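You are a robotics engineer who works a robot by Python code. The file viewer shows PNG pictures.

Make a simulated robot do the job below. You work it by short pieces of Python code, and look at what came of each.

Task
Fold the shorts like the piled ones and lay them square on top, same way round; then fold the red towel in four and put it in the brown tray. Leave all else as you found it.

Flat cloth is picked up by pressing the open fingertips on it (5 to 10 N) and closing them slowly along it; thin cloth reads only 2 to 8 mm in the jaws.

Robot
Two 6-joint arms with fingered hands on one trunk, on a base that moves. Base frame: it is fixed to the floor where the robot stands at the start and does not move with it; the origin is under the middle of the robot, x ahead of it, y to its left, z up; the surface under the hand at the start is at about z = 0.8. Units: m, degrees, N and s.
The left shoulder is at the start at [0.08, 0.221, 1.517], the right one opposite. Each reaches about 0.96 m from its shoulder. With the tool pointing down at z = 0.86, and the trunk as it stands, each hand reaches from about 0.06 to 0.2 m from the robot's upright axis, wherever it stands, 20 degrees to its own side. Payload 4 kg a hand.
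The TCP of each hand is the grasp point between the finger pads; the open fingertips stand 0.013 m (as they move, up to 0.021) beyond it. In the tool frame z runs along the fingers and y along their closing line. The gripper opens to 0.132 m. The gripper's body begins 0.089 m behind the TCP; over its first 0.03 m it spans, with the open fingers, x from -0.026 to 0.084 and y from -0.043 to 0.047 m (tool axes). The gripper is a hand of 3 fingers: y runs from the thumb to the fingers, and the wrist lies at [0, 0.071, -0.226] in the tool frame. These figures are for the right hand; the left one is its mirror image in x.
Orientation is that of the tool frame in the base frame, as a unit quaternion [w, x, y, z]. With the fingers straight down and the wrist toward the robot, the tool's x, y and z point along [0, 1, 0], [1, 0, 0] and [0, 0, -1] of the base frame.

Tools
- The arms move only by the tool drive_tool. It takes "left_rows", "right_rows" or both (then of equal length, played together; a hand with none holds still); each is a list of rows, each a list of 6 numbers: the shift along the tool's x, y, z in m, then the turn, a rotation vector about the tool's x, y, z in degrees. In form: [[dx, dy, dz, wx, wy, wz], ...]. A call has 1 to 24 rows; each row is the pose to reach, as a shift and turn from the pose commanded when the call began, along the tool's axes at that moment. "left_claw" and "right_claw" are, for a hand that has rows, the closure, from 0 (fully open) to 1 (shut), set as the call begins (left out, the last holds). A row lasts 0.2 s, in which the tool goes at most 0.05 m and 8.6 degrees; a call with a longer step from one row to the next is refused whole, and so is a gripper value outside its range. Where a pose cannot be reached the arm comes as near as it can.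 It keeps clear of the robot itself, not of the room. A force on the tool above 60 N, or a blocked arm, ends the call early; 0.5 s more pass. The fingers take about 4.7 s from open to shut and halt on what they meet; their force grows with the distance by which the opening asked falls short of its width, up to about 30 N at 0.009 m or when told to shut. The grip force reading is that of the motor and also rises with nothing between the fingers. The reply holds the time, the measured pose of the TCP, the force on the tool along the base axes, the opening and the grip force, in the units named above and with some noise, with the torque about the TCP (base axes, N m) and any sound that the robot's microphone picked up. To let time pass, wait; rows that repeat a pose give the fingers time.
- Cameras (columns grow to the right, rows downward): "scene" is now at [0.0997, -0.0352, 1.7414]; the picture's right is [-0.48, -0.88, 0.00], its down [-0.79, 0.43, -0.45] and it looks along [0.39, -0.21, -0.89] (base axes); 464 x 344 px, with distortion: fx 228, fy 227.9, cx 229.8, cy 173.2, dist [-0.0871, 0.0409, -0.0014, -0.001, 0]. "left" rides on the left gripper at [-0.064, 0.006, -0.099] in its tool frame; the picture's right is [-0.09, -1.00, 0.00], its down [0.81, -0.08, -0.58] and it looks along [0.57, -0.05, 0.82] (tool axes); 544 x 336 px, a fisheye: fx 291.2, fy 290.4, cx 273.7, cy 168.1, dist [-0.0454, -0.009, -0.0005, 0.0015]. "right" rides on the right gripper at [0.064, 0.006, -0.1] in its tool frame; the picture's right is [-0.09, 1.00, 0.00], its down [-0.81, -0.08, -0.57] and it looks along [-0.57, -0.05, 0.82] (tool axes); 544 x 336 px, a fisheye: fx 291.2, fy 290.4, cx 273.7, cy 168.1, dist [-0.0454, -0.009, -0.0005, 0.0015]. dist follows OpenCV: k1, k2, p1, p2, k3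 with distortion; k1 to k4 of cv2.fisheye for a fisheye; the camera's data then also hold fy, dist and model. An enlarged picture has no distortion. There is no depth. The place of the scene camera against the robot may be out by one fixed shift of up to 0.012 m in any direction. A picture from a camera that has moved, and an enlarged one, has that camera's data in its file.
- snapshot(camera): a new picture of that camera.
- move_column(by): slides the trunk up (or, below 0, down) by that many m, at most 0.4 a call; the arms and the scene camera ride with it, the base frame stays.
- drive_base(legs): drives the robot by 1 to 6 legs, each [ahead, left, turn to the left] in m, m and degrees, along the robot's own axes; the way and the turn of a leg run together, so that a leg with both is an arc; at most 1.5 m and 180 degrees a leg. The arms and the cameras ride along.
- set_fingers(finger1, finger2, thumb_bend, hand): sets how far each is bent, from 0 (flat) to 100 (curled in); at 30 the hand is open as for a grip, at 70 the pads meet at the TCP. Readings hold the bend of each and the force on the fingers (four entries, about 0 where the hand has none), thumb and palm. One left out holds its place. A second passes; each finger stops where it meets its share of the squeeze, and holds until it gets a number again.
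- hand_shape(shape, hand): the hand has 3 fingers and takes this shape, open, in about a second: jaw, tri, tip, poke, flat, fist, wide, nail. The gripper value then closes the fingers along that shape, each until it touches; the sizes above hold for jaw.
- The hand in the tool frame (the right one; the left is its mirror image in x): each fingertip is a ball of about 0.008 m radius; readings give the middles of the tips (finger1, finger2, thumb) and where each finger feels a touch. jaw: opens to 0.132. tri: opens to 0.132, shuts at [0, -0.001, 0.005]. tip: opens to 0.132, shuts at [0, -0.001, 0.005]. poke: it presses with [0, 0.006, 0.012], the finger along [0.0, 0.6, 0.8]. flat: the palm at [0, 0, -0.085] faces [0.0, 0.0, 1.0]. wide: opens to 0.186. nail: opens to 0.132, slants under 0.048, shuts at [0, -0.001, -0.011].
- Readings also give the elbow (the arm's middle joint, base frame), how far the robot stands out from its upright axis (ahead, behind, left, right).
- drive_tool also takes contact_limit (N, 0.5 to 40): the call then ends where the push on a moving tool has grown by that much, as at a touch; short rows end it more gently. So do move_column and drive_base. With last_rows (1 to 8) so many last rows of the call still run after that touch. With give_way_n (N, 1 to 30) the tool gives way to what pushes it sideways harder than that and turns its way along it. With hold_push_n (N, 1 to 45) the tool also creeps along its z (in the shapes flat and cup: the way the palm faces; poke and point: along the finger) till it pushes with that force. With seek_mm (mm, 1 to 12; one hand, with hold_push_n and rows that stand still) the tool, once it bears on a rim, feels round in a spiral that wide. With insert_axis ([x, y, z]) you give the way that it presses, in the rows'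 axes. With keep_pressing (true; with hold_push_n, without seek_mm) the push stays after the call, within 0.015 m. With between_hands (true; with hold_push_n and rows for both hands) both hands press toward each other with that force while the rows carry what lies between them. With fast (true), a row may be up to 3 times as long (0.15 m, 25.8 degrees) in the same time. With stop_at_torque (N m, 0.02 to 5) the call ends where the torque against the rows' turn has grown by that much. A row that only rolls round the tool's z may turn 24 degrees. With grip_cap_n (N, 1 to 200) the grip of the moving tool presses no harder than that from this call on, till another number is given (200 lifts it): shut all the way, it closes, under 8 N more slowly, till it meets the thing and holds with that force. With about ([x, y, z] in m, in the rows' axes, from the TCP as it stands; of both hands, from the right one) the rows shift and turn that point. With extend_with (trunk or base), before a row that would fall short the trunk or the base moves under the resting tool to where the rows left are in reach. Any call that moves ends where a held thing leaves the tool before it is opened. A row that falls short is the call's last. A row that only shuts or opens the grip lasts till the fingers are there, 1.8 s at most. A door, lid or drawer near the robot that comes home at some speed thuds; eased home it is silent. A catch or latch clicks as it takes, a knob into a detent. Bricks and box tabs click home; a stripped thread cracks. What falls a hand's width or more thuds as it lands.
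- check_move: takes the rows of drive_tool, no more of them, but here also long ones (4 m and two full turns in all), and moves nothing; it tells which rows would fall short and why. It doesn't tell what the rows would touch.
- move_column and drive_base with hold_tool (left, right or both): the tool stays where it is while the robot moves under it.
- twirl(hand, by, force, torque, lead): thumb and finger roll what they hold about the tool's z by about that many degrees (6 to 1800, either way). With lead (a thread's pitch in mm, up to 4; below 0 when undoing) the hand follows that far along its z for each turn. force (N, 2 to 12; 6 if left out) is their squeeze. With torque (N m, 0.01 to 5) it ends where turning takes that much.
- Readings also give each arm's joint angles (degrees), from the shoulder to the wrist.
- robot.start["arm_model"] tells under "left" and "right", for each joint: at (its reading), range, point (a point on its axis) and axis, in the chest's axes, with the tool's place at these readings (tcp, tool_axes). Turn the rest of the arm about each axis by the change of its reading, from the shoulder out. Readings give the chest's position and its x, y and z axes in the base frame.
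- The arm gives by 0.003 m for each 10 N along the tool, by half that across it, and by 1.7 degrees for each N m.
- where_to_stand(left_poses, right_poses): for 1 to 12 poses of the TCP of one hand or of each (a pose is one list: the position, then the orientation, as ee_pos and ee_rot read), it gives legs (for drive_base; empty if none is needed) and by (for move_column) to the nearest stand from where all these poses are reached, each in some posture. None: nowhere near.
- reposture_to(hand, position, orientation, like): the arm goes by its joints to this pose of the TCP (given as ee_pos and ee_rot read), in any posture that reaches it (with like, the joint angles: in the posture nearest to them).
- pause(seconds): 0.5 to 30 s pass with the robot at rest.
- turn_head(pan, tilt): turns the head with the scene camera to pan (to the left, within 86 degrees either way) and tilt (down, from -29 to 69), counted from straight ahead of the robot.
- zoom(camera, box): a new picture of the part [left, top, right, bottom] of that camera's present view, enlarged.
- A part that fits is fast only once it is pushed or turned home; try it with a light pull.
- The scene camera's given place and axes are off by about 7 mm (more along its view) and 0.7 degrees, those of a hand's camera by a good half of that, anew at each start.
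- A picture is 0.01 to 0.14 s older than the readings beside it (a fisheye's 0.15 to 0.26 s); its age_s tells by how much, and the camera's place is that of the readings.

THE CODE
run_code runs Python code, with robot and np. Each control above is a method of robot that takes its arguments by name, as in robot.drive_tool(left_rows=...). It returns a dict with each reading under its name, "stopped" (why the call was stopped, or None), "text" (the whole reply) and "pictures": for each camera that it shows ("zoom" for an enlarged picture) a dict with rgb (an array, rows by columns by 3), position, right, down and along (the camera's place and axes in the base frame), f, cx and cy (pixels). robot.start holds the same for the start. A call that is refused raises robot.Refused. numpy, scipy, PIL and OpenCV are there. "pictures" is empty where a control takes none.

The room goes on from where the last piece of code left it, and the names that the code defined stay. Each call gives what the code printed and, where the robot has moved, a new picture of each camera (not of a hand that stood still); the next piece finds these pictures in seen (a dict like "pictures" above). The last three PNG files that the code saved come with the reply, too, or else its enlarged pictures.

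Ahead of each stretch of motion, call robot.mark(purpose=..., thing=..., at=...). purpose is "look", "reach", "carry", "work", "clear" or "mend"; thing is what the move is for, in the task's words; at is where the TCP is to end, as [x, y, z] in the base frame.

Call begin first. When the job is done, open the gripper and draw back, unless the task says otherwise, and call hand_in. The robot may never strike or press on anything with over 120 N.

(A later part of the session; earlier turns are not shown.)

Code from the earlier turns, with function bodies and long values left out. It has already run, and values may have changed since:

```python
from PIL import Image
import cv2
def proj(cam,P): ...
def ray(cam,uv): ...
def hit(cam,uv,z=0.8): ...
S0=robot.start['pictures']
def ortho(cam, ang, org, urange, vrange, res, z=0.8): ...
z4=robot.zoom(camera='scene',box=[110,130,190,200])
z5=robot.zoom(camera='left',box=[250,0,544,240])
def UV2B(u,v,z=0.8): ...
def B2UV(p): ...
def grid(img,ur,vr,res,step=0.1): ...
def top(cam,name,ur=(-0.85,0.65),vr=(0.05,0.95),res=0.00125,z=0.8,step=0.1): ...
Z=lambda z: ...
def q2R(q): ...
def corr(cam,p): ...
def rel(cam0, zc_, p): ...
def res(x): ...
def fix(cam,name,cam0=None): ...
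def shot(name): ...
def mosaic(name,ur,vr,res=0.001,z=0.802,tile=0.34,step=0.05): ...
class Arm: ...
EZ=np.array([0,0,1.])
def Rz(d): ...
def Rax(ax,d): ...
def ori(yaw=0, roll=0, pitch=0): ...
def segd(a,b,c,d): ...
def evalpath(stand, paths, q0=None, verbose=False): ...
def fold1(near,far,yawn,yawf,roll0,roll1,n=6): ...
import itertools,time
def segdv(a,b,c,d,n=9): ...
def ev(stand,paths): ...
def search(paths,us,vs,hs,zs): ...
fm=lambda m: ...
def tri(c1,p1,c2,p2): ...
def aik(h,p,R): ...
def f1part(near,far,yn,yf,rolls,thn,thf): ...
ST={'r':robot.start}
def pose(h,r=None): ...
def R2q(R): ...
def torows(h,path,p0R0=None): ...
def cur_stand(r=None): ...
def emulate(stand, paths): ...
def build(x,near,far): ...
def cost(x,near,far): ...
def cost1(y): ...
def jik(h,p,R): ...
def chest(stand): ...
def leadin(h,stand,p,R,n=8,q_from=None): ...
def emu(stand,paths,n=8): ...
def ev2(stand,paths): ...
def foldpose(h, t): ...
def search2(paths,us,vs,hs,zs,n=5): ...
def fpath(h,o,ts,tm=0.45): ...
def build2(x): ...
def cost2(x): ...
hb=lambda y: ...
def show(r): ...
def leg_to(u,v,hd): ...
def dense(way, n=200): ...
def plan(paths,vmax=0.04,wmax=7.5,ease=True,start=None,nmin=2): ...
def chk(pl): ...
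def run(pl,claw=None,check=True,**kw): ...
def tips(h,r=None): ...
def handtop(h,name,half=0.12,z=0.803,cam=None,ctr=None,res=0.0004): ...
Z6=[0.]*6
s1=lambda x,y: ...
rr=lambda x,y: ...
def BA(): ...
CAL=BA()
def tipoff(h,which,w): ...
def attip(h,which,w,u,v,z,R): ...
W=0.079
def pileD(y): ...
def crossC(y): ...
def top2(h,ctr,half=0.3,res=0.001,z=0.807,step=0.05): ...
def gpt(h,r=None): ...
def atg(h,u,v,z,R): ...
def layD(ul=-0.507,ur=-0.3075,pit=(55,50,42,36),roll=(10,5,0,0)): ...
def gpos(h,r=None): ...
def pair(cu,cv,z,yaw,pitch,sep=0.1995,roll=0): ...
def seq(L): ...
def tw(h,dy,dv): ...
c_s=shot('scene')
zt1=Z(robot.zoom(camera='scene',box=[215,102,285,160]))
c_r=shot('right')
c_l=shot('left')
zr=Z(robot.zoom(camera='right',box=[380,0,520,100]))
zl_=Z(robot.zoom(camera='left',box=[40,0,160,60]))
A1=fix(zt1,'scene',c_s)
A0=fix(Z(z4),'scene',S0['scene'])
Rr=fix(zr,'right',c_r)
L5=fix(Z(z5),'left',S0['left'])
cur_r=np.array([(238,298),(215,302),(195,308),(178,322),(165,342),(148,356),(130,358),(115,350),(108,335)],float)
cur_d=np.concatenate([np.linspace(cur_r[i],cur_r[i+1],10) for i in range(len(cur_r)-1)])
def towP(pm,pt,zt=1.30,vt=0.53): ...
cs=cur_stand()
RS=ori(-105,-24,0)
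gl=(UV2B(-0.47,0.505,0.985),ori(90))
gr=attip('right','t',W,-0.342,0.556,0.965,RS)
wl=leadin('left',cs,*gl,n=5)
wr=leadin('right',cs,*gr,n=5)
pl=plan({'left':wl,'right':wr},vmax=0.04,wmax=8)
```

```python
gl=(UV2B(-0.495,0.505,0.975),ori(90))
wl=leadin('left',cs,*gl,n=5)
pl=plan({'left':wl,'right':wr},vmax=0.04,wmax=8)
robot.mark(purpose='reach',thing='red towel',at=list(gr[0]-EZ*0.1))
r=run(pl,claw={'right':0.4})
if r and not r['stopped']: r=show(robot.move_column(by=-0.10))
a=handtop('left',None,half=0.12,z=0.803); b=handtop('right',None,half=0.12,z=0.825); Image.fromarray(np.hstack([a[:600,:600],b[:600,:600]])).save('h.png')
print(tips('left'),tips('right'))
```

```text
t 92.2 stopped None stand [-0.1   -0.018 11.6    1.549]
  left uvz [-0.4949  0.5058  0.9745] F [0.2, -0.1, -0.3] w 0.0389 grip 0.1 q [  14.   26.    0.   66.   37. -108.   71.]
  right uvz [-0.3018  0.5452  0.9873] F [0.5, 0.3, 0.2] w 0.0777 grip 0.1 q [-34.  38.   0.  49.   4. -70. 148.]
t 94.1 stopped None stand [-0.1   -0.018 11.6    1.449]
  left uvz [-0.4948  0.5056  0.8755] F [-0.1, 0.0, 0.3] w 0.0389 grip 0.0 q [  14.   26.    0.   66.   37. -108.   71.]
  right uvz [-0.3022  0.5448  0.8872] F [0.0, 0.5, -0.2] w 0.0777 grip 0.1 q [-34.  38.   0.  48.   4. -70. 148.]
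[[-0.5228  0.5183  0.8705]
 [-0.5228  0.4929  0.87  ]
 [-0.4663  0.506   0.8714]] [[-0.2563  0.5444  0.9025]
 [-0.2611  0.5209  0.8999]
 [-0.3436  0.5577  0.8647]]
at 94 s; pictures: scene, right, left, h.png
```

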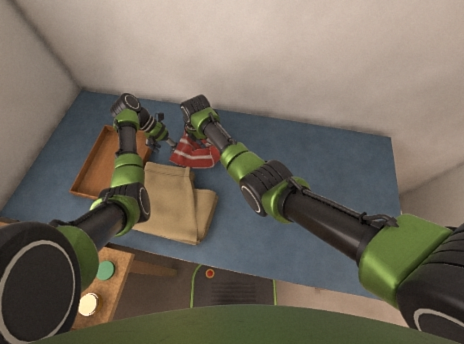

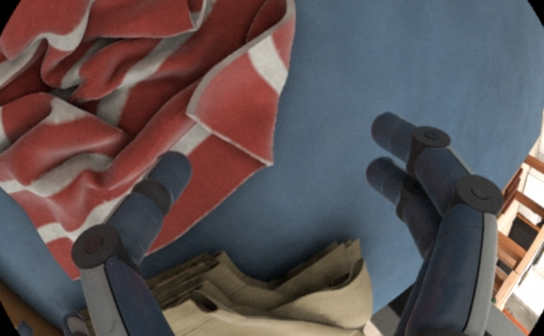

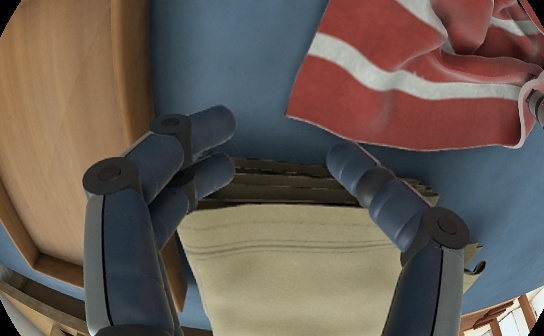

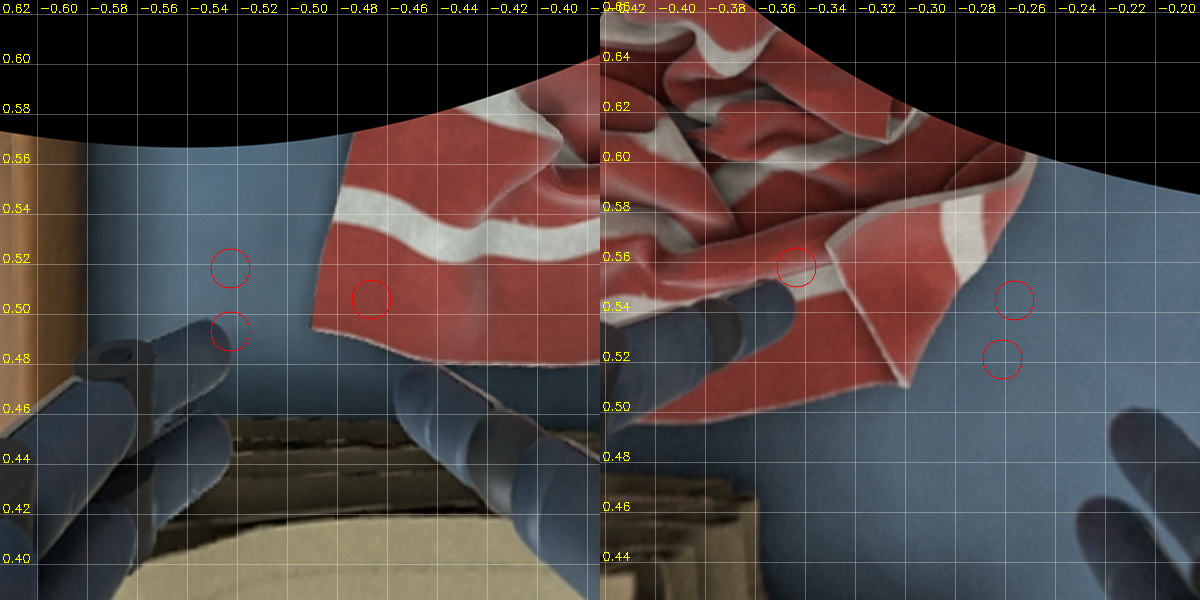

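```python
c_r=shot('right'); c_l=shot('left'); out=[]
for h,c in(('right',c_r),('left',c_l)):
    p,R=pose(h); T=p+np.array(ST['r'][h+'_fingertips'])@R.T
    im=cv2.resize(c['rgb'],None,fx=2,fy=2,interpolation=cv2.INTER_CUBIC)
    for cam,col in((c,(255,255,0)),(fix(c,h),(0,255,0))):
        for t in T:
            uv=proj(cam,t); rad=291*0.008/np.linalg.norm(t-cam['position']); cv2.circle(im,(int(uv[0]*2+.5),int(uv[1]*2+.5)),int(rad*2),col,1)
    out.append(im[150:480,250:900])
Image.fromarray(np.vstack(out)).save('z.png')
print('corner',tri(fix(c_r,'right'),(188,112),Rr,(238,298)),tri(fix(c_r,'right'),(188,112),A0,(539/2,368/2)),tri(c_r,(188,112),A0,(539/2,368/2)))
M=mosaic('m.png',(-0.65,-0.15),(0.1,0.62),0.0007,z=0.835)
```

```text
corner (array([-0.3267,  0.5704,  0.8386]), np.float64(0.007667081769096397)) (array([-0.3274,  0.5718,  0.8367]), np.float64(0.006850438550149116)) (array([-0.3225,  0.568 ,  0.8453]), np.float64(0.0026916913663991428))
at 94 s; pictures: z.png, m.png
```

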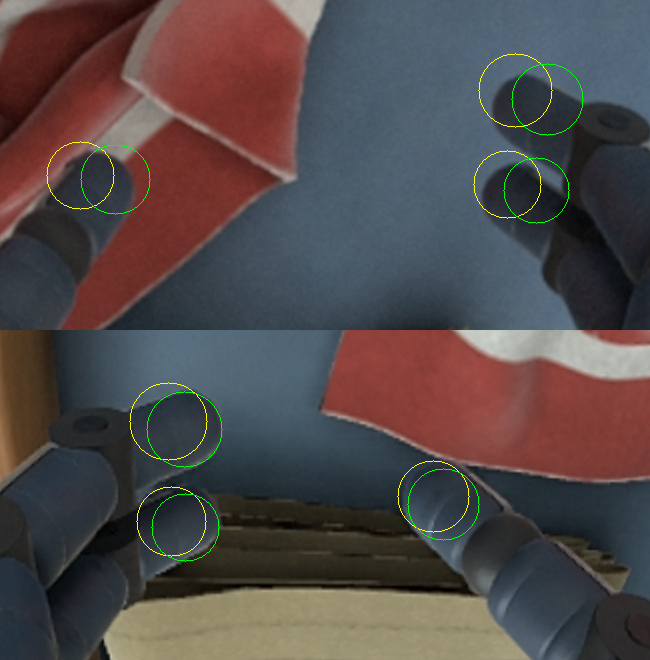

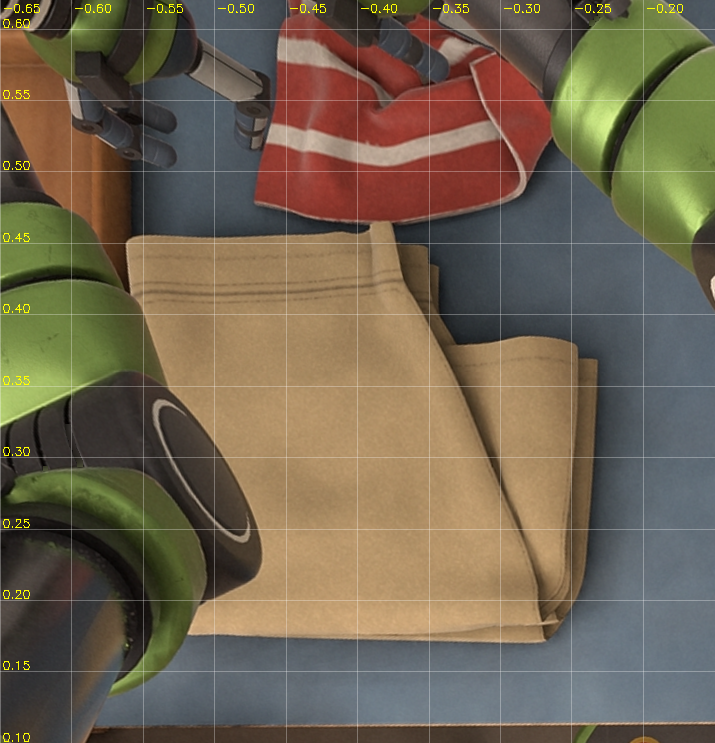

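```python
CAL['right'][0]=-0.0042
sw={'right':[attip('right','t',W,-0.340,0.551,0.835,RS),attip('right','t',W,-0.333,0.548,0.820,RS),attip('right','t',W,-0.29,0.535,0.819,RS),attip('right','t',W,-0.25,0.523,0.817,RS),attip('right','t',W,-0.208,0.51,0.815,ori(-100,-20,0))]}
robot.mark(purpose='work',thing='red towel',at=list(sw['right'][-1][0]))
r=run(plan(sw,vmax=0.012))
print(tips('right'))
Image.fromarray(handtop('right',None,half=0.12,z=0.805)).save('h.png')
```

```text
t 98.6 stopped None stand [-0.1   -0.018 11.6    1.449]
  left uvz [-0.4948  0.5059  0.875 ] F [-0.1, -0.1, 0.3] w 0.0389 grip 0.0 q [  14.   26.    0.   66.   37. -108.   71.]
  right uvz [-0.1646  0.5019  0.8352] F [0.5, -0.6, -0.4] w 0.0779 grip 0.1 q [-24.  14.   0.  78.  12. -76. 134.]
[[-0.1179  0.5055  0.8472]
 [-0.121   0.4816  0.8456]
 [-0.2085  0.5111  0.815 ]]
at 99 s; pictures: scene, right, h.png
```

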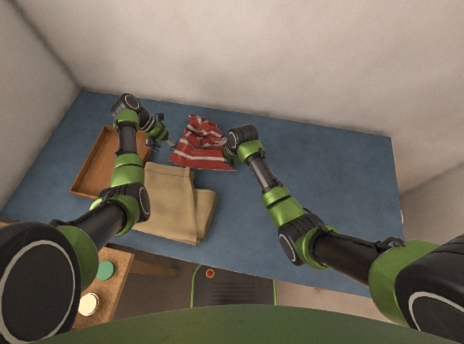

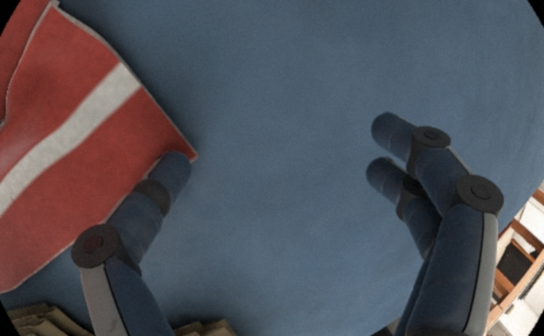

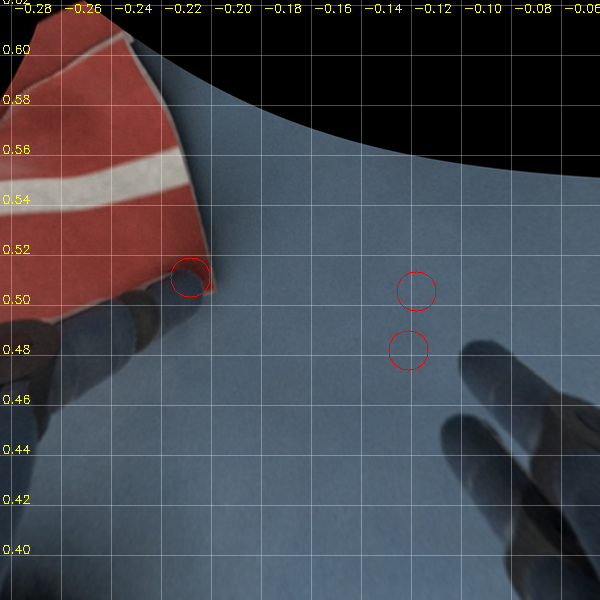

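```python
gl=(UV2B(-0.4575,0.509,0.821),ori(80)); gr=(UV2B(-0.231,0.519,0.821),ori(-79))
way={'left':[(UV2B(-0.48,0.507,0.868),ori(87)),(UV2B(-0.46,0.509,0.85),ori(82)),(UV2B(-0.4575,0.509,0.835),ori(80)),gl],
     'right':[(UV2B(-0.175,0.505,0.855),ori(-96,-14)),(UV2B(-0.215,0.515,0.853),ori(-84,-4)),(UV2B(-0.231,0.519,0.836),ori(-79)),gr]}
robot.mark(purpose='reach',thing='red towel',at=list(gr[0]))
r=run(plan(way,vmax=0.015,wmax=5),claw={'left':0.7,'right':0.7})
r=show(robot.drive_tool(left_rows=[Z6]*3,right_rows=[Z6]*3,hold_push_n=7))
a=handtop('left',None,half=0.1,res=0.0004,z=0.803); b=handtop('right',None,half=0.1,res=0.0004,z=0.803); Image.fromarray(np.hstack([a[:500,:500],b[:500,:500]])).save('h.png')
print(tips('left'),tips('right'))
```

```text
t 100.9 stopped None stand [-0.1   -0.018 11.6    1.449]
  left uvz [-0.457   0.5091  0.8207] F [0.1, -0.2, 0.4] w 0.0389 grip 0.1 q [   9.   28.    0.   54.   34. -103.   60.]
  right uvz [-0.2305  0.5187  0.8206] F [0.2, 0.0, -0.2] w 0.0394 grip 0.0 q [-20.  20.   0.  67.  39. -74. 103.]
t 101.8 stopped None stand [-0.1   -0.018 11.6    1.45 ]
  left uvz [-0.4571  0.5092  0.8168] F [0.2, 0.5, 5.6] w 0.0394 grip 0.1 q [  10.   28.    0.   53.   34. -102.   59.]
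  right uvz [-0.2309  0.5188  0.8169] F [-0.2, 0.2, 6.6] w 0.04 grip 0.2 q [-20.  20.   0.  65.  39. -73. 103.]
[[-0.4823  0.5265  0.812 ]
 [-0.4869  0.5016  0.8112]
 [-0.4289  0.5045  0.8126]] [[-0.2067  0.5354  0.8121]
 [-0.2014  0.5121  0.8121]
 [-0.259   0.5123  0.8131]]
at 102 s; pictures: scene, right, left, h.png
```

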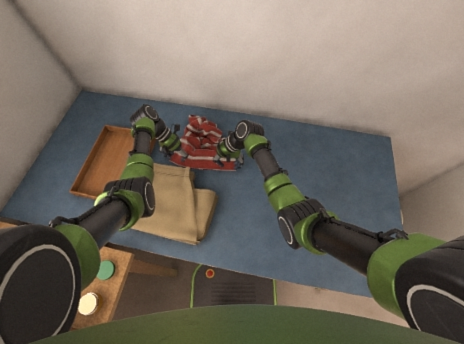

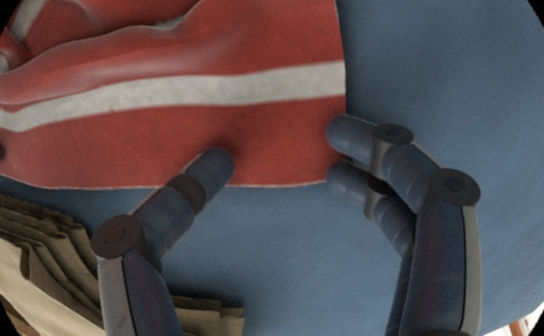

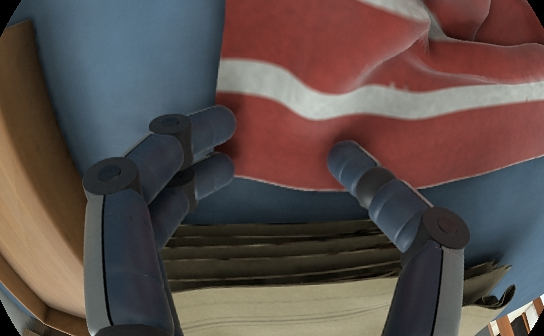

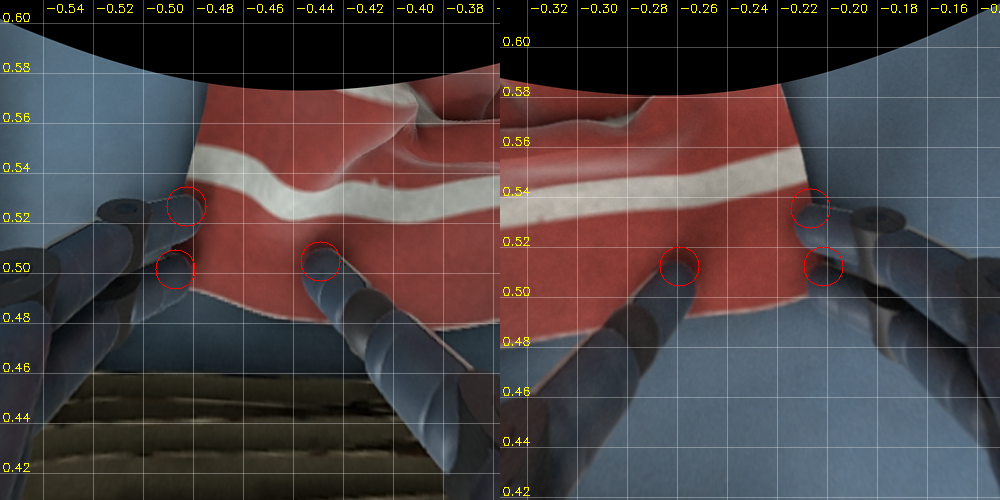

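```python
robot.mark(purpose='work',thing='red towel',at=list(UV2B(-0.248,0.515,0.816)))
ss=np.r_[np.linspace(0,1,8)[1:],1,1,1]
r=show(robot.drive_tool(left_rows=[[0,-0.018*s,0,0,0,0] for s in ss],right_rows=[[0,-0.018*s,0,0,0,0] for s in ss],left_claw=1.0,right_claw=1.0,hold_push_n=7))
print(tips('left'),tips('right'))
```

```text
t 104.5 stopped None stand [-0.1   -0.018 11.6    1.449]
  left uvz [-0.4391  0.5068  0.8166] F [0.4, -0.3, 4.7] w 0.0007 grip 30.1 q [   8.   26.    0.   56.   35. -102.   62.]
  right uvz [-0.2487  0.5156  0.8172] F [-0.5, -0.9, 7.1] w 0.0004 grip 29.6 q [-22.  21.   0.  64.  39. -72. 104.]
[[-0.4434  0.5194  0.812 ]
 [-0.4467  0.4961  0.8112]
 [-0.4284  0.5044  0.8125]] [[-0.2438  0.5287  0.8121]
 [-0.2394  0.5057  0.8113]
 [-0.2584  0.5131  0.8131]]
at 105 s; pictures: scene, right, left
```

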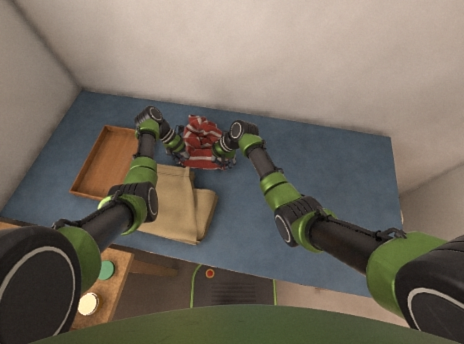

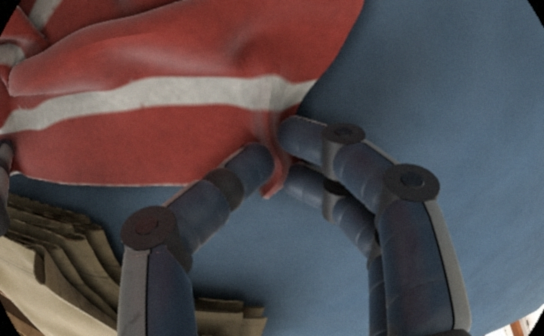

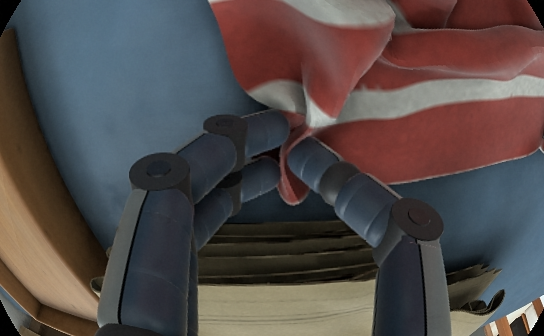

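```python
G={h:gpt(h) for h in('left','right')}; print(G)
def tp(cu,cv,z,pitch,yaw=0,sep=0.194,yo=0,ro=0):
    d=np.array([np.cos(np.radians(yaw)),np.sin(np.radians(yaw))])*sep/2
    return {'left':atg('left',cu-d[0],cv-d[1],z,Rz(yaw)@ori(90-yo,-ro,pitch)),'right':atg('right',cu+d[0],cv+d[1],z,Rz(yaw)@ori(-90+yo,ro,pitch))}
way=seq([tp(-0.344,0.52,0.86,3,2,0.191,9),tp(-0.342,0.545,0.96,18,1,0.193,5),tp(-0.338,0.56,1.10,42,0,0.195,2),tp(-0.33,0.565,1.23,62,0,0.195,0)])
robot.mark(purpose='carry',thing='red towel',at=list(way['right'][-1][0]))
r=run(plan(way,vmax=0.03,wmax=6))
if r and not r['stopped']: r=show(robot.move_column(by=0.13))
zz=robot.zoom(camera='scene',box=[110,20,310,200]); Image.fromarray(Z(zz)['rgb']).resize((928,696),Image.BICUBIC).save('z.png')
```

```text
{'left': array([ 0.    , -0.0025,  0.0046]), 'right': array([ 0.    , -0.0014,  0.0048])}
t 108.6 stopped None stand [-0.1   -0.018 11.6    1.449]
  left uvz [-0.4316  0.5613  1.2296] F [1.3, -0.6, -3.3] w 0.0015 grip 30.0 q [ 15.  16.   0. 125.  62. -94.  72.]
  right uvz [-0.2315  0.5616  1.2287] F [0.5, 3.3, -1.0] w 0.0004 grip 29.9 q [-34.  13.   0. 128.  -2. -73. 110.]
t 110.7 stopped None stand [-0.1   -0.018 11.6    1.579]
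  left uvz [-0.4313  0.5613  1.359 ] F [1.3, -0.3, -2.6] w 0.0015 grip 29.8 q [ 15.  16.   0. 125.  61. -94.  72.]
  right uvz [-0.2315  0.5615  1.3583] F [0.3, 3.5, -1.4] w 0.0004 grip 30.6 q [-34.  13.   0. 128.  -2. -73. 110.]
at 111 s; pictures: scene, right, left, z.png
```

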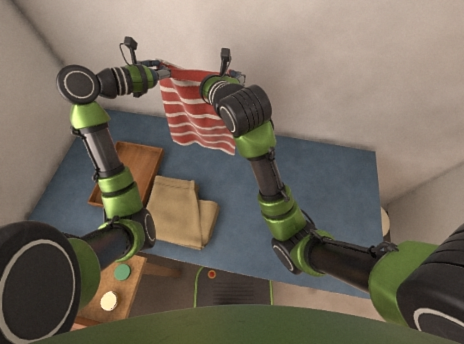

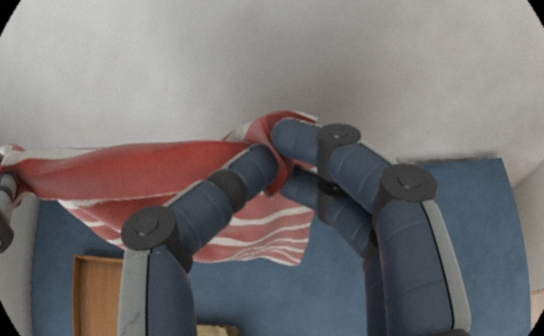

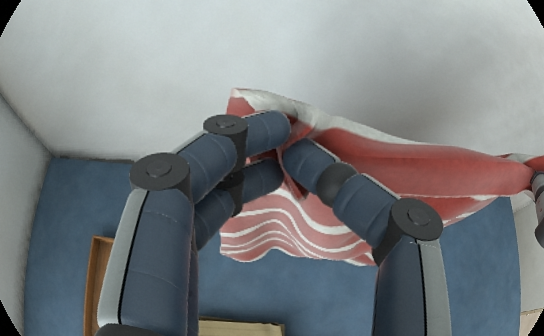

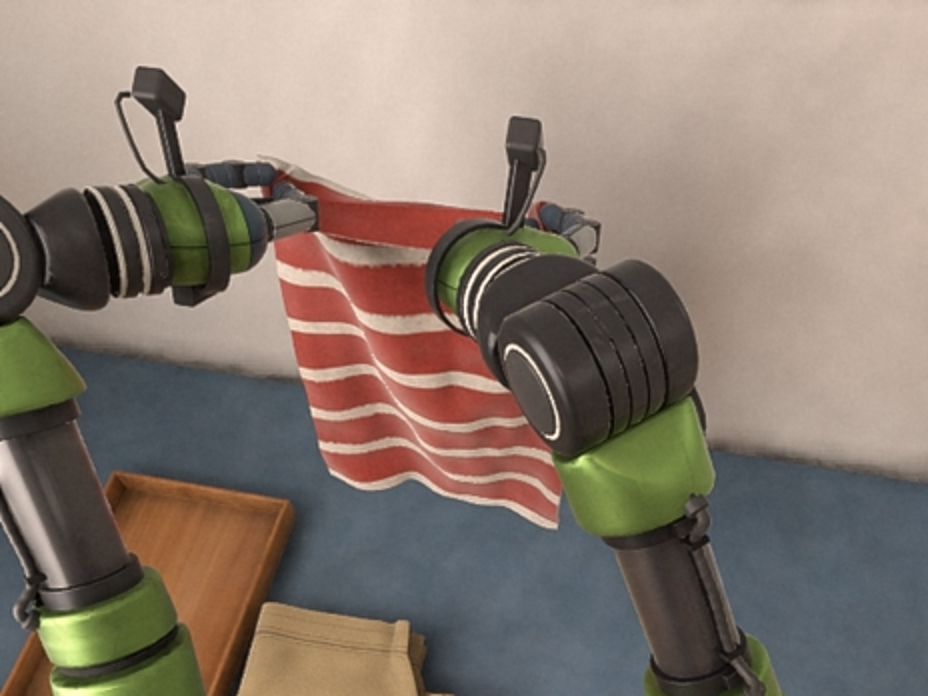

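```python
c_s=shot('scene'); c_r=shot('right'); c_l=shot('left'); zs=fix(Z(zz),'scene',c_s)
print('BL',tri(zs,(330/2,472/2),fix(c_l,'left'),(220,252)),'BR',tri(zs,(557/2,528/2),fix(c_r,'right'),(300,265)))
print(gpos('left'),gpos('right'))
z1_=Z(robot.zoom(camera='left',box=[200,70,420,280])); z2_=Z(robot.zoom(camera='right',box=[130,70,350,280]))
Image.fromarray(np.hstack([z1_['rgb'],z2_['rgb']])).save('z2.png')
M=mosaic('m.png',(-0.9,-0.15),(0.1,0.68),0.0007,z=0.835,tile=0.4)
```

```text
BL (array([-0.4984,  0.5947,  0.9298]), np.float64(0.003210839144207103)) BR (array([-0.217 ,  0.5793,  0.9183]), np.float64(0.007994916208089705))
[-0.4288  0.5653  1.3569] [-0.2328  0.5657  1.356 ]
at 116 s; pictures: z2.png, m.png
```

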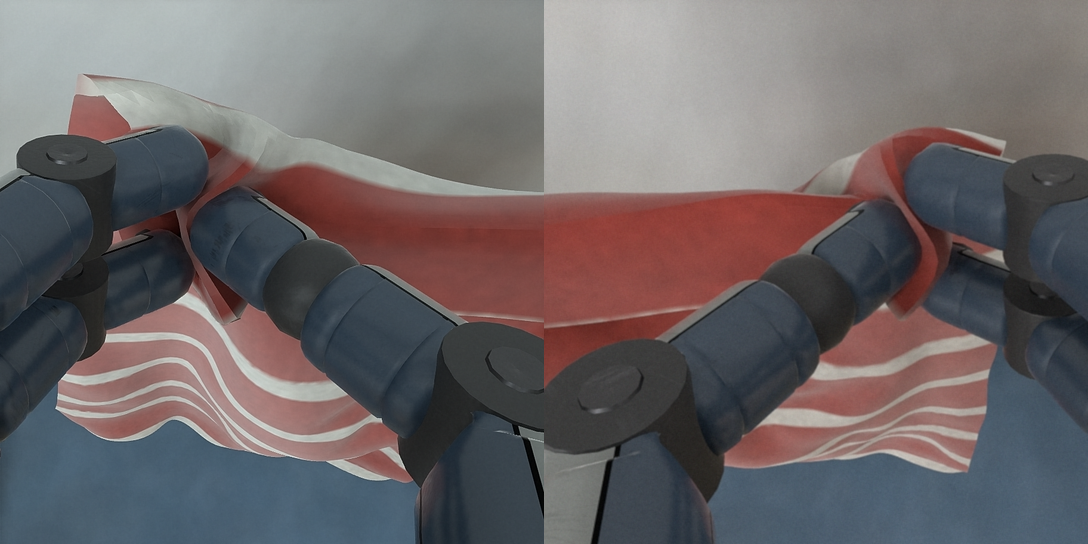

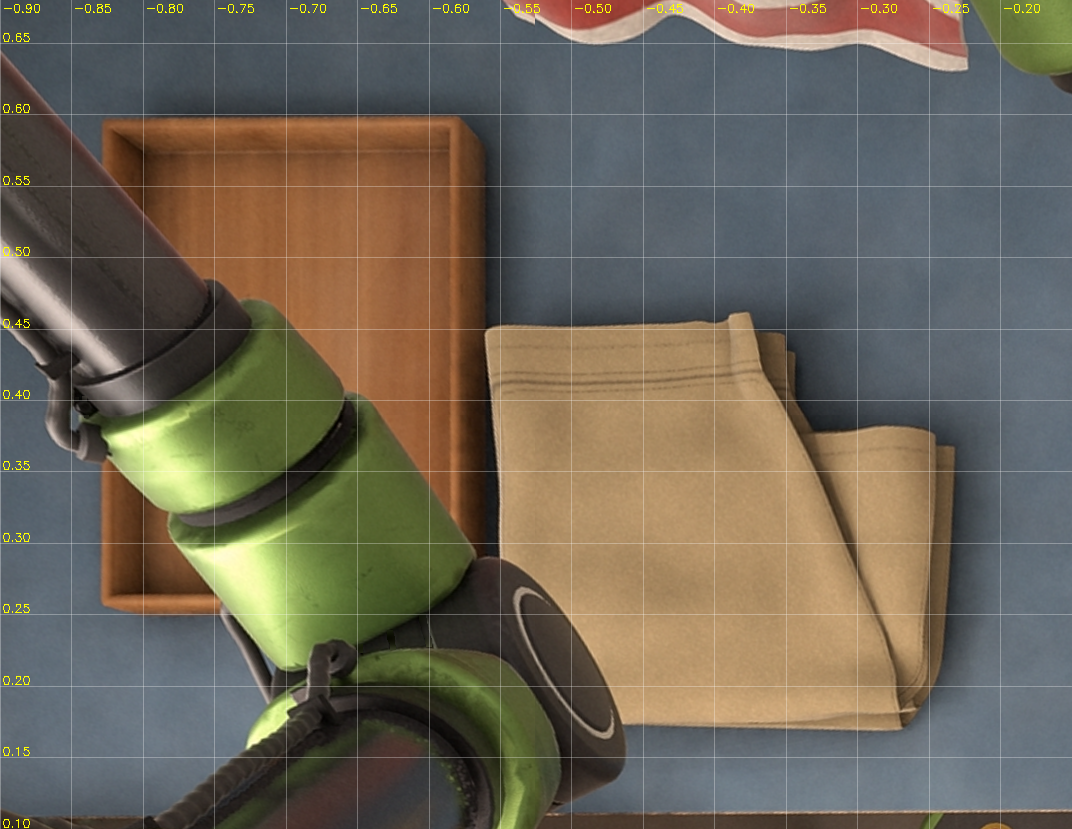

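```python
def cfold(uc,v0,pit=(66,60,48,32,16,0)):
    K=[(v0-0.06,1.25),(v0,1.19),(v0+0.13,1.10),(v0+0.255,1.02),(v0+0.14,0.93),(v0+0.02,0.822)]
    return seq([tp(uc,v,z,p) for (v,z),p in zip(K,pit)])
def pinch2(uc,v0,yl,yr,rl=25):
    return {h:[(UV2B(uc,v,0.86),ori(y)),(UV2B(uc,v,0.818),ori(y)),(UV2B(uc,v,0.92),ori(y,rl*0.5,5)),(UV2B(uc,v,1.03),ori(y,rl,15))] for h,v,y in(('left',v0+0.028,yl),('right',v0+0.203,yr))}
def trayP(yl,yr,rl=(35,35,32),pt=(15,5,0)):
    return {h:[(UV2B(u,v,z),ori(y,r_,p_)) for (u,z),r_,p_ in zip([(-0.76,1.0),(-0.73,0.9),(-0.665,0.835)],rl,pt)] for h,v,y in(('left',0.335,yl),('right',0.51,yr))}
for uc,v0 in[(0.0,0.30),(0.0,0.36)]:
    print('cfold',uc,v0); search2(cfold(uc,v0),[-0.1,0,0.1,0.2],[-0.05,-0.1,-0.15,-0.2,-0.25],[-10,0,10,20,30],[1.45,1.5,1.58],n=2)
for yl,yr in[(90,-90),(-90,90),(-90,-90),(90,90)]:
    print('yaws',yl,yr)
    search2(pinch2(0.0,0.33,yl,yr),[0,0.1,0.2,0.3],[0,-0.05,-0.1,-0.15,-0.2],[0,10,20,30,40,50],[1.35,1.4,1.45,1.5,1.58],n=2)
    search2(trayP(yl,yr),[-0.13,-0.1],[0,-0.05,-0.1],[30,40,50,60,70,80],[1.3,1.35,1.4,1.45,1.5],n=2)
```

```text
cfold 0.0 0.3
0.77 [ 0.2  -0.25 10.    1.45] {'reach': 0.01, 'q6': 19.17, 'yaw': 62.49, 'q7': 59.22, 'q5': 98.7, 'sing': 60.37, 'arms': 0.2, 'body': 0.22, 'q4': 4.18, 'q2': 69.6, 'elbz': 1.08}
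0.43 [ 0.   -0.2   0.    1.58] {'reach': 0.02, 'q6': 48.19, 'yaw': 88.54, 'q7': 94.39, 'q5': 119.86, 'sing': 48.01, 'arms': 0.2, 'body': 0.24, 'q4': 1.73, 'q2': 34.05, 'elbz': 1.21}
cfold 0.0 0.36
0.69 [ 0.2  -0.15 10.    1.5 ] {'reach': 0.03, 'q6': 20.78, 'yaw': 55.52, 'q7': 51.83, 'q5': 96.06, 'sing': 57.44, 'arms': 0.2, 'body': 0.21, 'q4': 2.75, 'q2': 57.51, 'elbz': 1.12}
0.67 [ 0.   -0.15  0.    1.58] {'reach': 0.02, 'q6': 48.95, 'yaw': 89.59, 'q7': 95.3, 'q5': 119.23, 'sing': 49.29, 'arms': 0.2, 'body': 0.24, 'q4': 2.69, 'q2': 35.93, 'elbz': 1.21}
yaws 90 -90
0.51 [ 0.1  -0.1  10.    1.45] {'reach': 0.01, 'q6': 6.1, 'yaw': 73.52, 'q7': 61.94, 'q5': 108.57, 'sing': 63.12, 'arms': 0.17, 'body': 0.24, 'q4': 30.47, 'q2': 72.57, 'elbz': 1.08}
0.51 [ 0.1  -0.1  20.    1.45] {'reach': 0.05, 'q6': 7.8, 'yaw': 65.34, 'q7': 62.21, 'q5': 108.35, 'sing': 68.88, 'arms': 0.17, 'body': 0.23, 'q4': 37.69, 'q2': 78.52, 'elbz': 1.09}
0.51 [-0.13 -0.05 50.    1.4 ] {'reach': 0.02, 'q6': 7.13, 'yaw': 85.63, 'q7': 41.72, 'q5': 86.61, 'sing': 27.44, 'arms': 0.17, 'body': 0.34, 'q4': 69.08, 'q2': 98.5, 'elbz': 1.11}
0.51 [-0.13  0.   50.    1.4 ] {'reach': 0.04, 'q6': 2.41, 'yaw': 88.2, 'q7': 30.4, 'q5': 93.66, 'sing': 27.13, 'arms': 0.17, 'body': 0.32, 'q4': 59.17, 'q2': 90.27, 'elbz': 1.07}
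yaws -90 90
-5.23 [ 0.3  -0.05 50.    1.58] {'reach': -0.08, 'q6': 9.85, 'yaw': 50.31, 'q7': 93.1, 'q5': 97.93, 'sing': 59.94, 'arms': 0.06, 'body': 0.2, 'q4': 59.73, 'q2': 79.99, 'elbz': 1.23}
-5.24 [ 0.3  -0.05 20.    1.4 ] {'reach': -0.08, 'q6': -4.73, 'yaw': 72.89, 'q7': 63.91, 'q5': 92.81, 'sing': 97.02, 'arms': 0.06, 'body': 0.24, 'q4': 25.85, 'q2': 70.17, 'elbz': 1.03}
-0.4 [-0.1  0.  60.   1.4] {'reach': 0.0, 'q6': 17.91, 'yaw': 70.29, 'q7': 59.8, 'q5': 89.86, 'sing': 52.72, 'arms': 0.15, 'body': 0.27, 'q4': 64.22, 'q2': 89.98, 'elbz': 1.07}
-0.44 [-0.13  0.   60.    1.45] {'reach': 0.0, 'q6': 18.89, 'yaw': 67.26, 'q7': 68.56, 'q5': 85.76, 'sing': 51.76, 'arms': 0.15, 'body': 0.27, 'q4': 66.93, 'q2': 86.24, 'elbz': 1.11}
yaws -90 -90
-2.42 [ 0.3  -0.1  30.    1.35] {'reach': 0.04, 'q6': 9.19, 'yaw': 66.23, 'q7': 41.05, 'q5': 93.79, 'sing': 67.11, 'arms': 0.11, 'body': 0.25, 'q4': 38.09, 'q2': 85.43, 'elbz': 1.01}
-2.46 [ 0.2   0.   20.    1.35] {'reach': 0.13, 'q6': -7.39, 'yaw': 55.2, 'q7': 37.71, 'q5': 78.8, 'sing': 77.04, 'arms': 0.11, 'body': 0.21, 'q4': 20.39, 'q2': 66.27, 'elbz': 0.98}
-0.38 [-0.13  0.   50.    1.45] {'reach': 0.01, 'q6': 47.0, 'yaw': 75.91, 'q7': 40.45, 'q5': 75.05, 'sing': 20.71, 'arms': 0.15, 'body': 0.27, 'q4': 57.73, 'q2': 79.81, 'elbz': 1.1}
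-0.4 [-0.1   0.   50.    1.45] {'reach': -0.01, 'q6': 50.37, 'yaw': 79.21, 'q7': 46.46, 'q5': 52.07, 'sing': 16.35, 'arms': 0.16, 'body': 0.28, 'q4': 61.34, 'q2': 82.39, 'elbz': 1.1}
yaws 90 90
-2.05 [ 0.3  -0.1  50.    1.45] {'reach': -0.02, 'q6': -5.18, 'yaw': 64.98, 'q7': 91.33, 'q5': 125.39, 'sing': 79.62, 'arms': 0.12, 'body': 0.26, 'q4': 52.14, 'q2': 90.01, 'elbz': 1.12}
-2.08 [ 0.2   0.   20.    1.45] {'reach': -0.01, 'q6': -7.49, 'yaw': 75.7, 'q7': 71.52, 'q5': 123.69, 'sing': 94.82, 'arms': 0.12, 'body': 0.24, 'q4': 15.86, 'q2': 61.54, 'elbz': 1.07}
-0.12 [-0.1  0.  60.   1.4] {'reach': 0.0, 'q6': 9.01, 'yaw': 81.05, 'q7': 116.12, 'q5': 151.17, 'sing': 84.63, 'arms': 0.16, 'body': 0.34, 'q4': 75.84, 'q2': 101.76, 'elbz': 1.12}
-0.14 [-0.13  0.   60.    1.45] {'reach': 0.0, 'q6': 13.79, 'yaw': 78.57, 'q7': 114.55, 'q5': 151.18, 'sing': 81.79, 'arms': 0.16, 'body': 0.33, 'q4': 74.92, 'q2': 99.76, 'elbz': 1.16}
at 116 s; pictures: none, as the robot has not moved
```

```python
def cfold(uc,v0,pit=(56,52,44,30,15,0)):
    K=[(v0-0.055,1.245),(v0,1.19),(v0+0.13,1.10),(v0+0.25,1.02),(v0+0.14,0.93),(v0+0.02,0.822)]
    return seq([tp(uc,v,z,p) for (v,z),p in zip(K,pit)])
L=[]
for uc in(0.0,0.04):
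  for v0 in(0.31,0.35):
    for st in itertools.product([0.05,0.1,0.15],[-0.08,-0.11,-0.14,-0.17],[0,5,10,15,20]):
        a=max((ev2(st+(z,),cfold(uc,v0))[0],z) for z in(1.45,1.5,1.54,1.58)); b=max((ev2(st+(z,),pinch2(uc,v0,90,-90))[0],z) for z in(1.4,1.45,1.5))
        L.append((min(a[0],b[0]+0.5),uc,v0,st,a,b))
L.sort(key=lambda x:-x[0])
for l in L[:8]: print(l[1:4],np.round(l[4],2),np.round(l[5],2))
l=L[0]; print(fm(ev2(l[3]+(l[4][1],),cfold(l[1],l[2]))[1])); print(emu(l[3]+(l[4][1],),cfold(l[1],l[2]))); print(emu(l[3]+(l[5][1],),pinch2(l[1],l[2],90,-90)))
print(emu((-0.12,-0.03,50,1.4),trayP(90,-90)))
```

```text
(0.0, 0.35, (0.15, -0.11, 15)) [0.26 1.58] [-0.34  1.4 ]
(0.0, 0.31, (0.15, -0.14, 15)) [0.14 1.58] [-0.15  1.45]
(0.04, 0.31, (0.15, -0.17, 10)) [0.13 1.58] [-0.09  1.4 ]
(0.0, 0.35, (0.1, -0.14, 10)) [0.11 1.58] [-0.4  1.4]
(0.0, 0.35, (0.15, -0.08, 15)) [-0.06  1.58] [0.51 1.45]
(0.0, 0.31, (0.1, -0.17, 10)) [-0.09  1.58] [0.14 1.4 ]
(0.04, 0.35, (0.15, -0.14, 10)) [0.2  1.58] [-0.62  1.4 ]
(0.0, 0.31, (0.15, -0.11, 15)) [-0.14  1.58] [0.51 1.45]
{'reach': 0.01, 'q6': 26.61, 'yaw': 57.91, 'q7': 40.48, 'q5': 106.6, 'sing': 53.89, 'arms': 0.2, 'body': 0.21, 'q4': 1.05, 'q2': 42.49, 'elbz': 1.2}
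every row is in reach

left hand would fall short: row 11 (row 11: joint 5 at its end (1 is at the shoulder); short by 0.01 m and 1.0 degrees; no clear posture reaches the last pose from here; it does with the base -0.141 m ahead and 0.141 to the left; it does with the tool turned by [-13.0, -24.0, -13.0] degrees about the base axes; with extend_with the robot looks for a place from which the rows are in reach)

every row is in reach
at 117 s; pictures: scene
```

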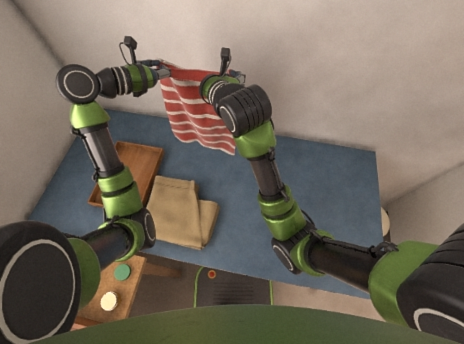

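```python
robot.mark(purpose='carry',thing='red towel',at=list(UV2B(0.0,0.48,1.36)))
r=show(robot.drive_base(legs=[leg_to(0.13,-0.125,11)]))
UC,V0=0.01,0.34
way=cfold(UC,V0); print(fm(ev2(cur_stand(),way)[1])); print(chk(plan(way)))
```

```text
t 119.3 stopped None stand [ 0.13  -0.119 10.9    1.579]
  left uvz [-0.1946  0.4659  1.3589] F [0.7, -0.5, -2.6] w 0.0015 grip 30.2 q [ 14.  16.   0. 125.  61. -94.  72.]
  right uvz [0.0051 0.4633 1.3586] F [0.3, 3.4, -1.1] w 0.0004 grip 29.7 q [-34.  13.   0. 128.  -2. -73. 110.]
{'reach': 0.02, 'q6': 31.3, 'yaw': 60.42, 'q7': 46.46, 'q5': 109.86, 'sing': 54.5, 'arms': 0.2, 'body': 0.21, 'q4': -0.6, 'q2': 40.2, 'elbz': 1.2}
left hand would fall short: row 6 (row 6: joint 3 at its end (1 is at the shoulder); short by 0.015 m and 0.0 degrees; another posture of the arm reaches the last pose; with extend_with the robot looks for a place from which the rows are in reach)
right hand would fall short: row 6, 7 (row 6: joint 3 at its end (1 is at the shoulder); short by 0.029 m and 1.0 degrees; another posture of the arm reaches the last pose; with extend_with the robot looks for a place from which the rows are in reach)
at 119 s; pictures: scene, right, left
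```

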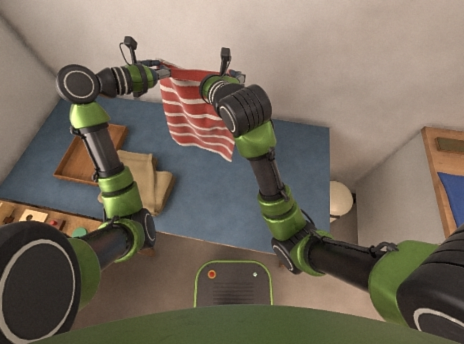

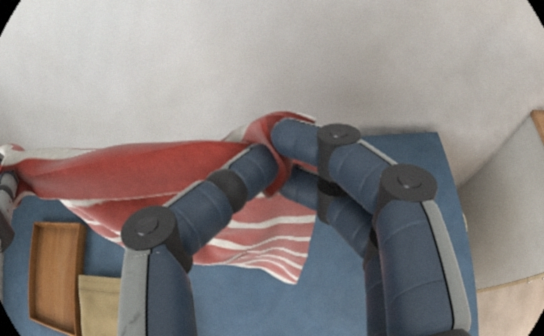

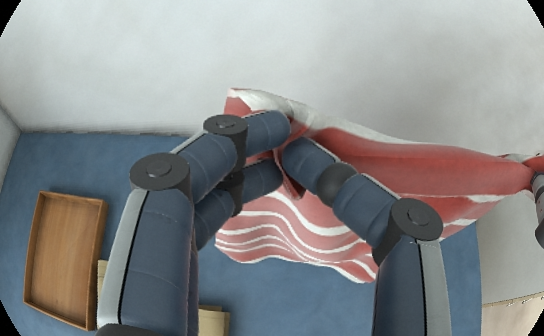

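```python
K=[(0.37,1.31,66),(0.295,1.245,72),(0.335,1.195,64),(0.46,1.11,48),(0.575,1.035,33)]
way=seq([tp(u,v,z,p) for (v,z,p),u in zip(K,(-0.03,UC+0.005,UC+0.01,UC+0.01,UC+0.01))])
pl=plan(way,vmax=0.025,wmax=5); print(len(pl['left']),fm(ev2(cur_stand(),pl)[1]))
robot.mark(purpose='work',thing='red towel',at=list(way['right'][-1][0]))
r=run(pl)
if r:
    print(gpos('left'),gpos('right'))
    M=mosaic('m.png',(-0.3,0.3),(0.2,0.75),0.0007,z=0.803,tile=0.4)
```

```text
25 {'reach': 0.07, 'q6': 21.8, 'yaw': 56.3, 'q7': 39.53, 'q5': 99.56, 'sing': 37.24, 'arms': 0.2, 'body': 0.2, 'q4': 3.14, 'q2': 34.06, 'elbz': 1.2}
t 126.5 stopped None stand [ 0.13  -0.119 10.9    1.579]
  left uvz [-0.0789  0.5728  1.038 ] F [0.3, 0.4, -1.1] w 0.0018 grip 30.0 q [ -6.  24.   0.  68.  46. -71.  65.]
  right uvz [0.1173 0.5728 1.0391] F [-0.8, 1.8, -0.5] w 0.0004 grip 30.0 q [ -7.  14.   0.  84.  34. -59.  88.]
[-0.0764  0.5753  1.0342] [0.1159 0.5754 1.0351]
at 127 s; pictures: scene, right, left, m.png
```

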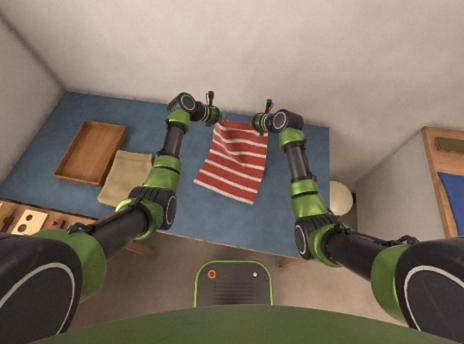

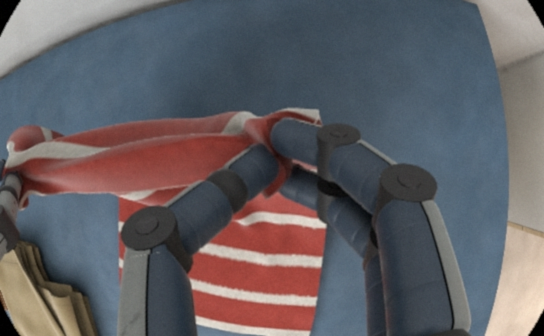

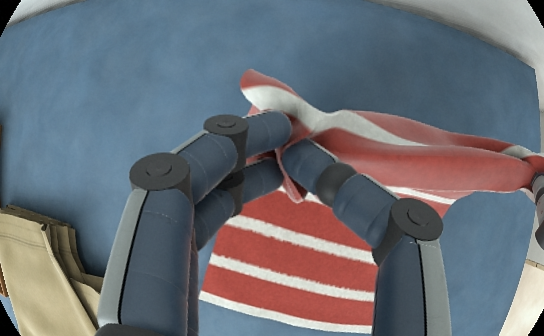

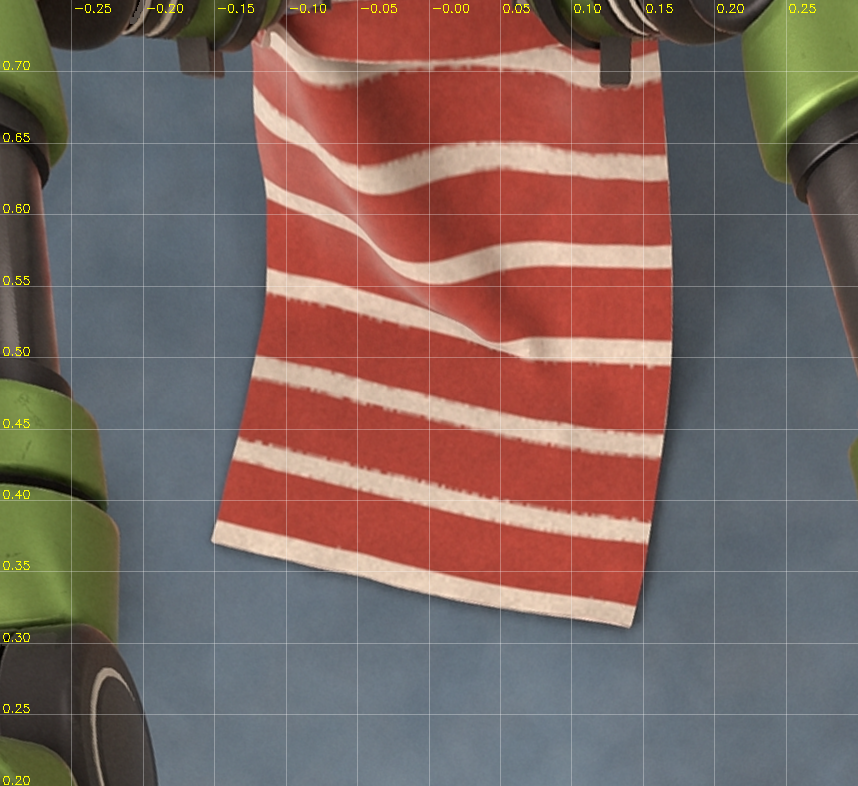

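```python
c_l=shot('left'); c_r=shot('right')
print('NL by left cam',B2UV(hit(fix(c_l,'left'),[(199,298)],0.803)),'right edge by right cam',B2UV(hit(fix(c_r,'right'),[(311,330),(322,258)],0.803)))
NL=np.array([-0.153,0.371]); NR=np.array([0.141,0.311])
Image.fromarray(np.hstack([top2('left',(0,0.45),0.2,0.0007,0.803),top2('right',(0,0.45),0.2,0.0007,0.803)])).save('h.png')
```

```text
NL by left cam [[-0.1576  0.3762]] right edge by right cam [[0.1339 0.3291]
 [0.1516 0.4435]]
at 127 s; pictures: h.png
```

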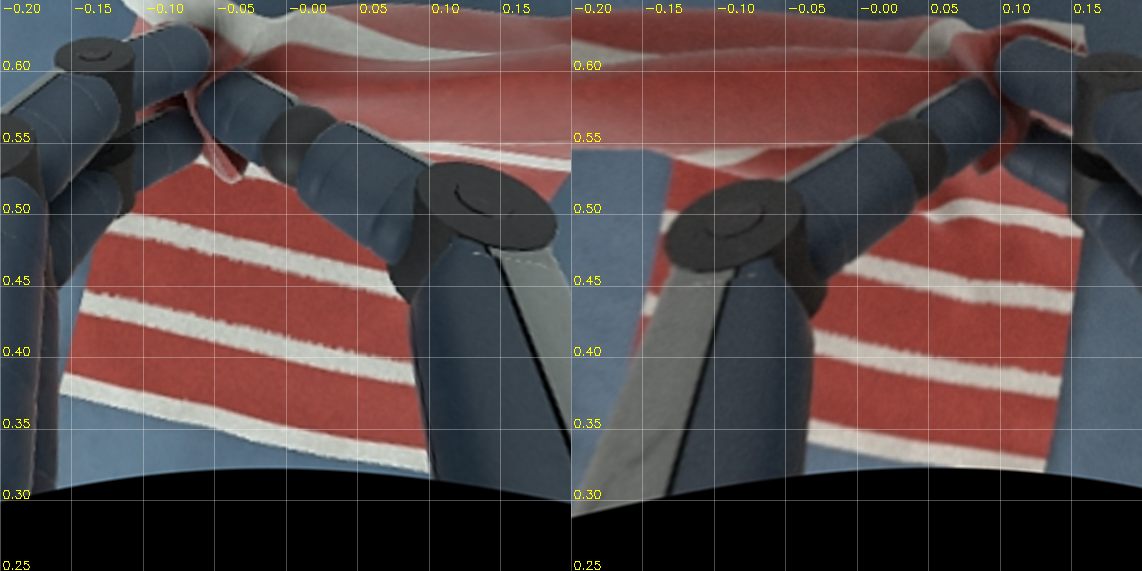

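```python
N0=np.array([-0.0125,0.3445]); PSI=-11.8
def tws(s,z,pitch,x=0,**k):
    a=np.radians(PSI); c=N0+s*np.array([-np.sin(a),np.cos(a)])+x*np.array([np.cos(a),np.sin(a)])
    return tp(c[0],c[1],z,pitch,yaw=PSI,**k)
way=seq([tws(0.25,1.018,30)])
robot.mark(purpose='work',thing='red towel',at=list(tws(0.05,0.855,4)['right'][0]))
r=run(plan(way,vmax=0.012,wmax=3))
M=mosaic('m.png',(-0.3,0.3),(0.2,0.75),0.0007,z=0.803,tile=0.4)
```

```text
t 129.2 stopped None stand [ 0.13  -0.119 10.9    1.579]
  left uvz [-0.0597  0.6072  1.0226] F [-0.5, 0.6, -1.2] w 0.0018 grip 30.0 q [ -6.  38.   0.  44.  49. -74.  51.]
  right uvz [0.1347 0.5663 1.0218] F [0.9, 2.0, -0.9] w 0.0004 grip 30.0 q [ -8.  12.   0.  84.  26. -54. 102.]
at 129 s; pictures: scene, right, left, m.png
```

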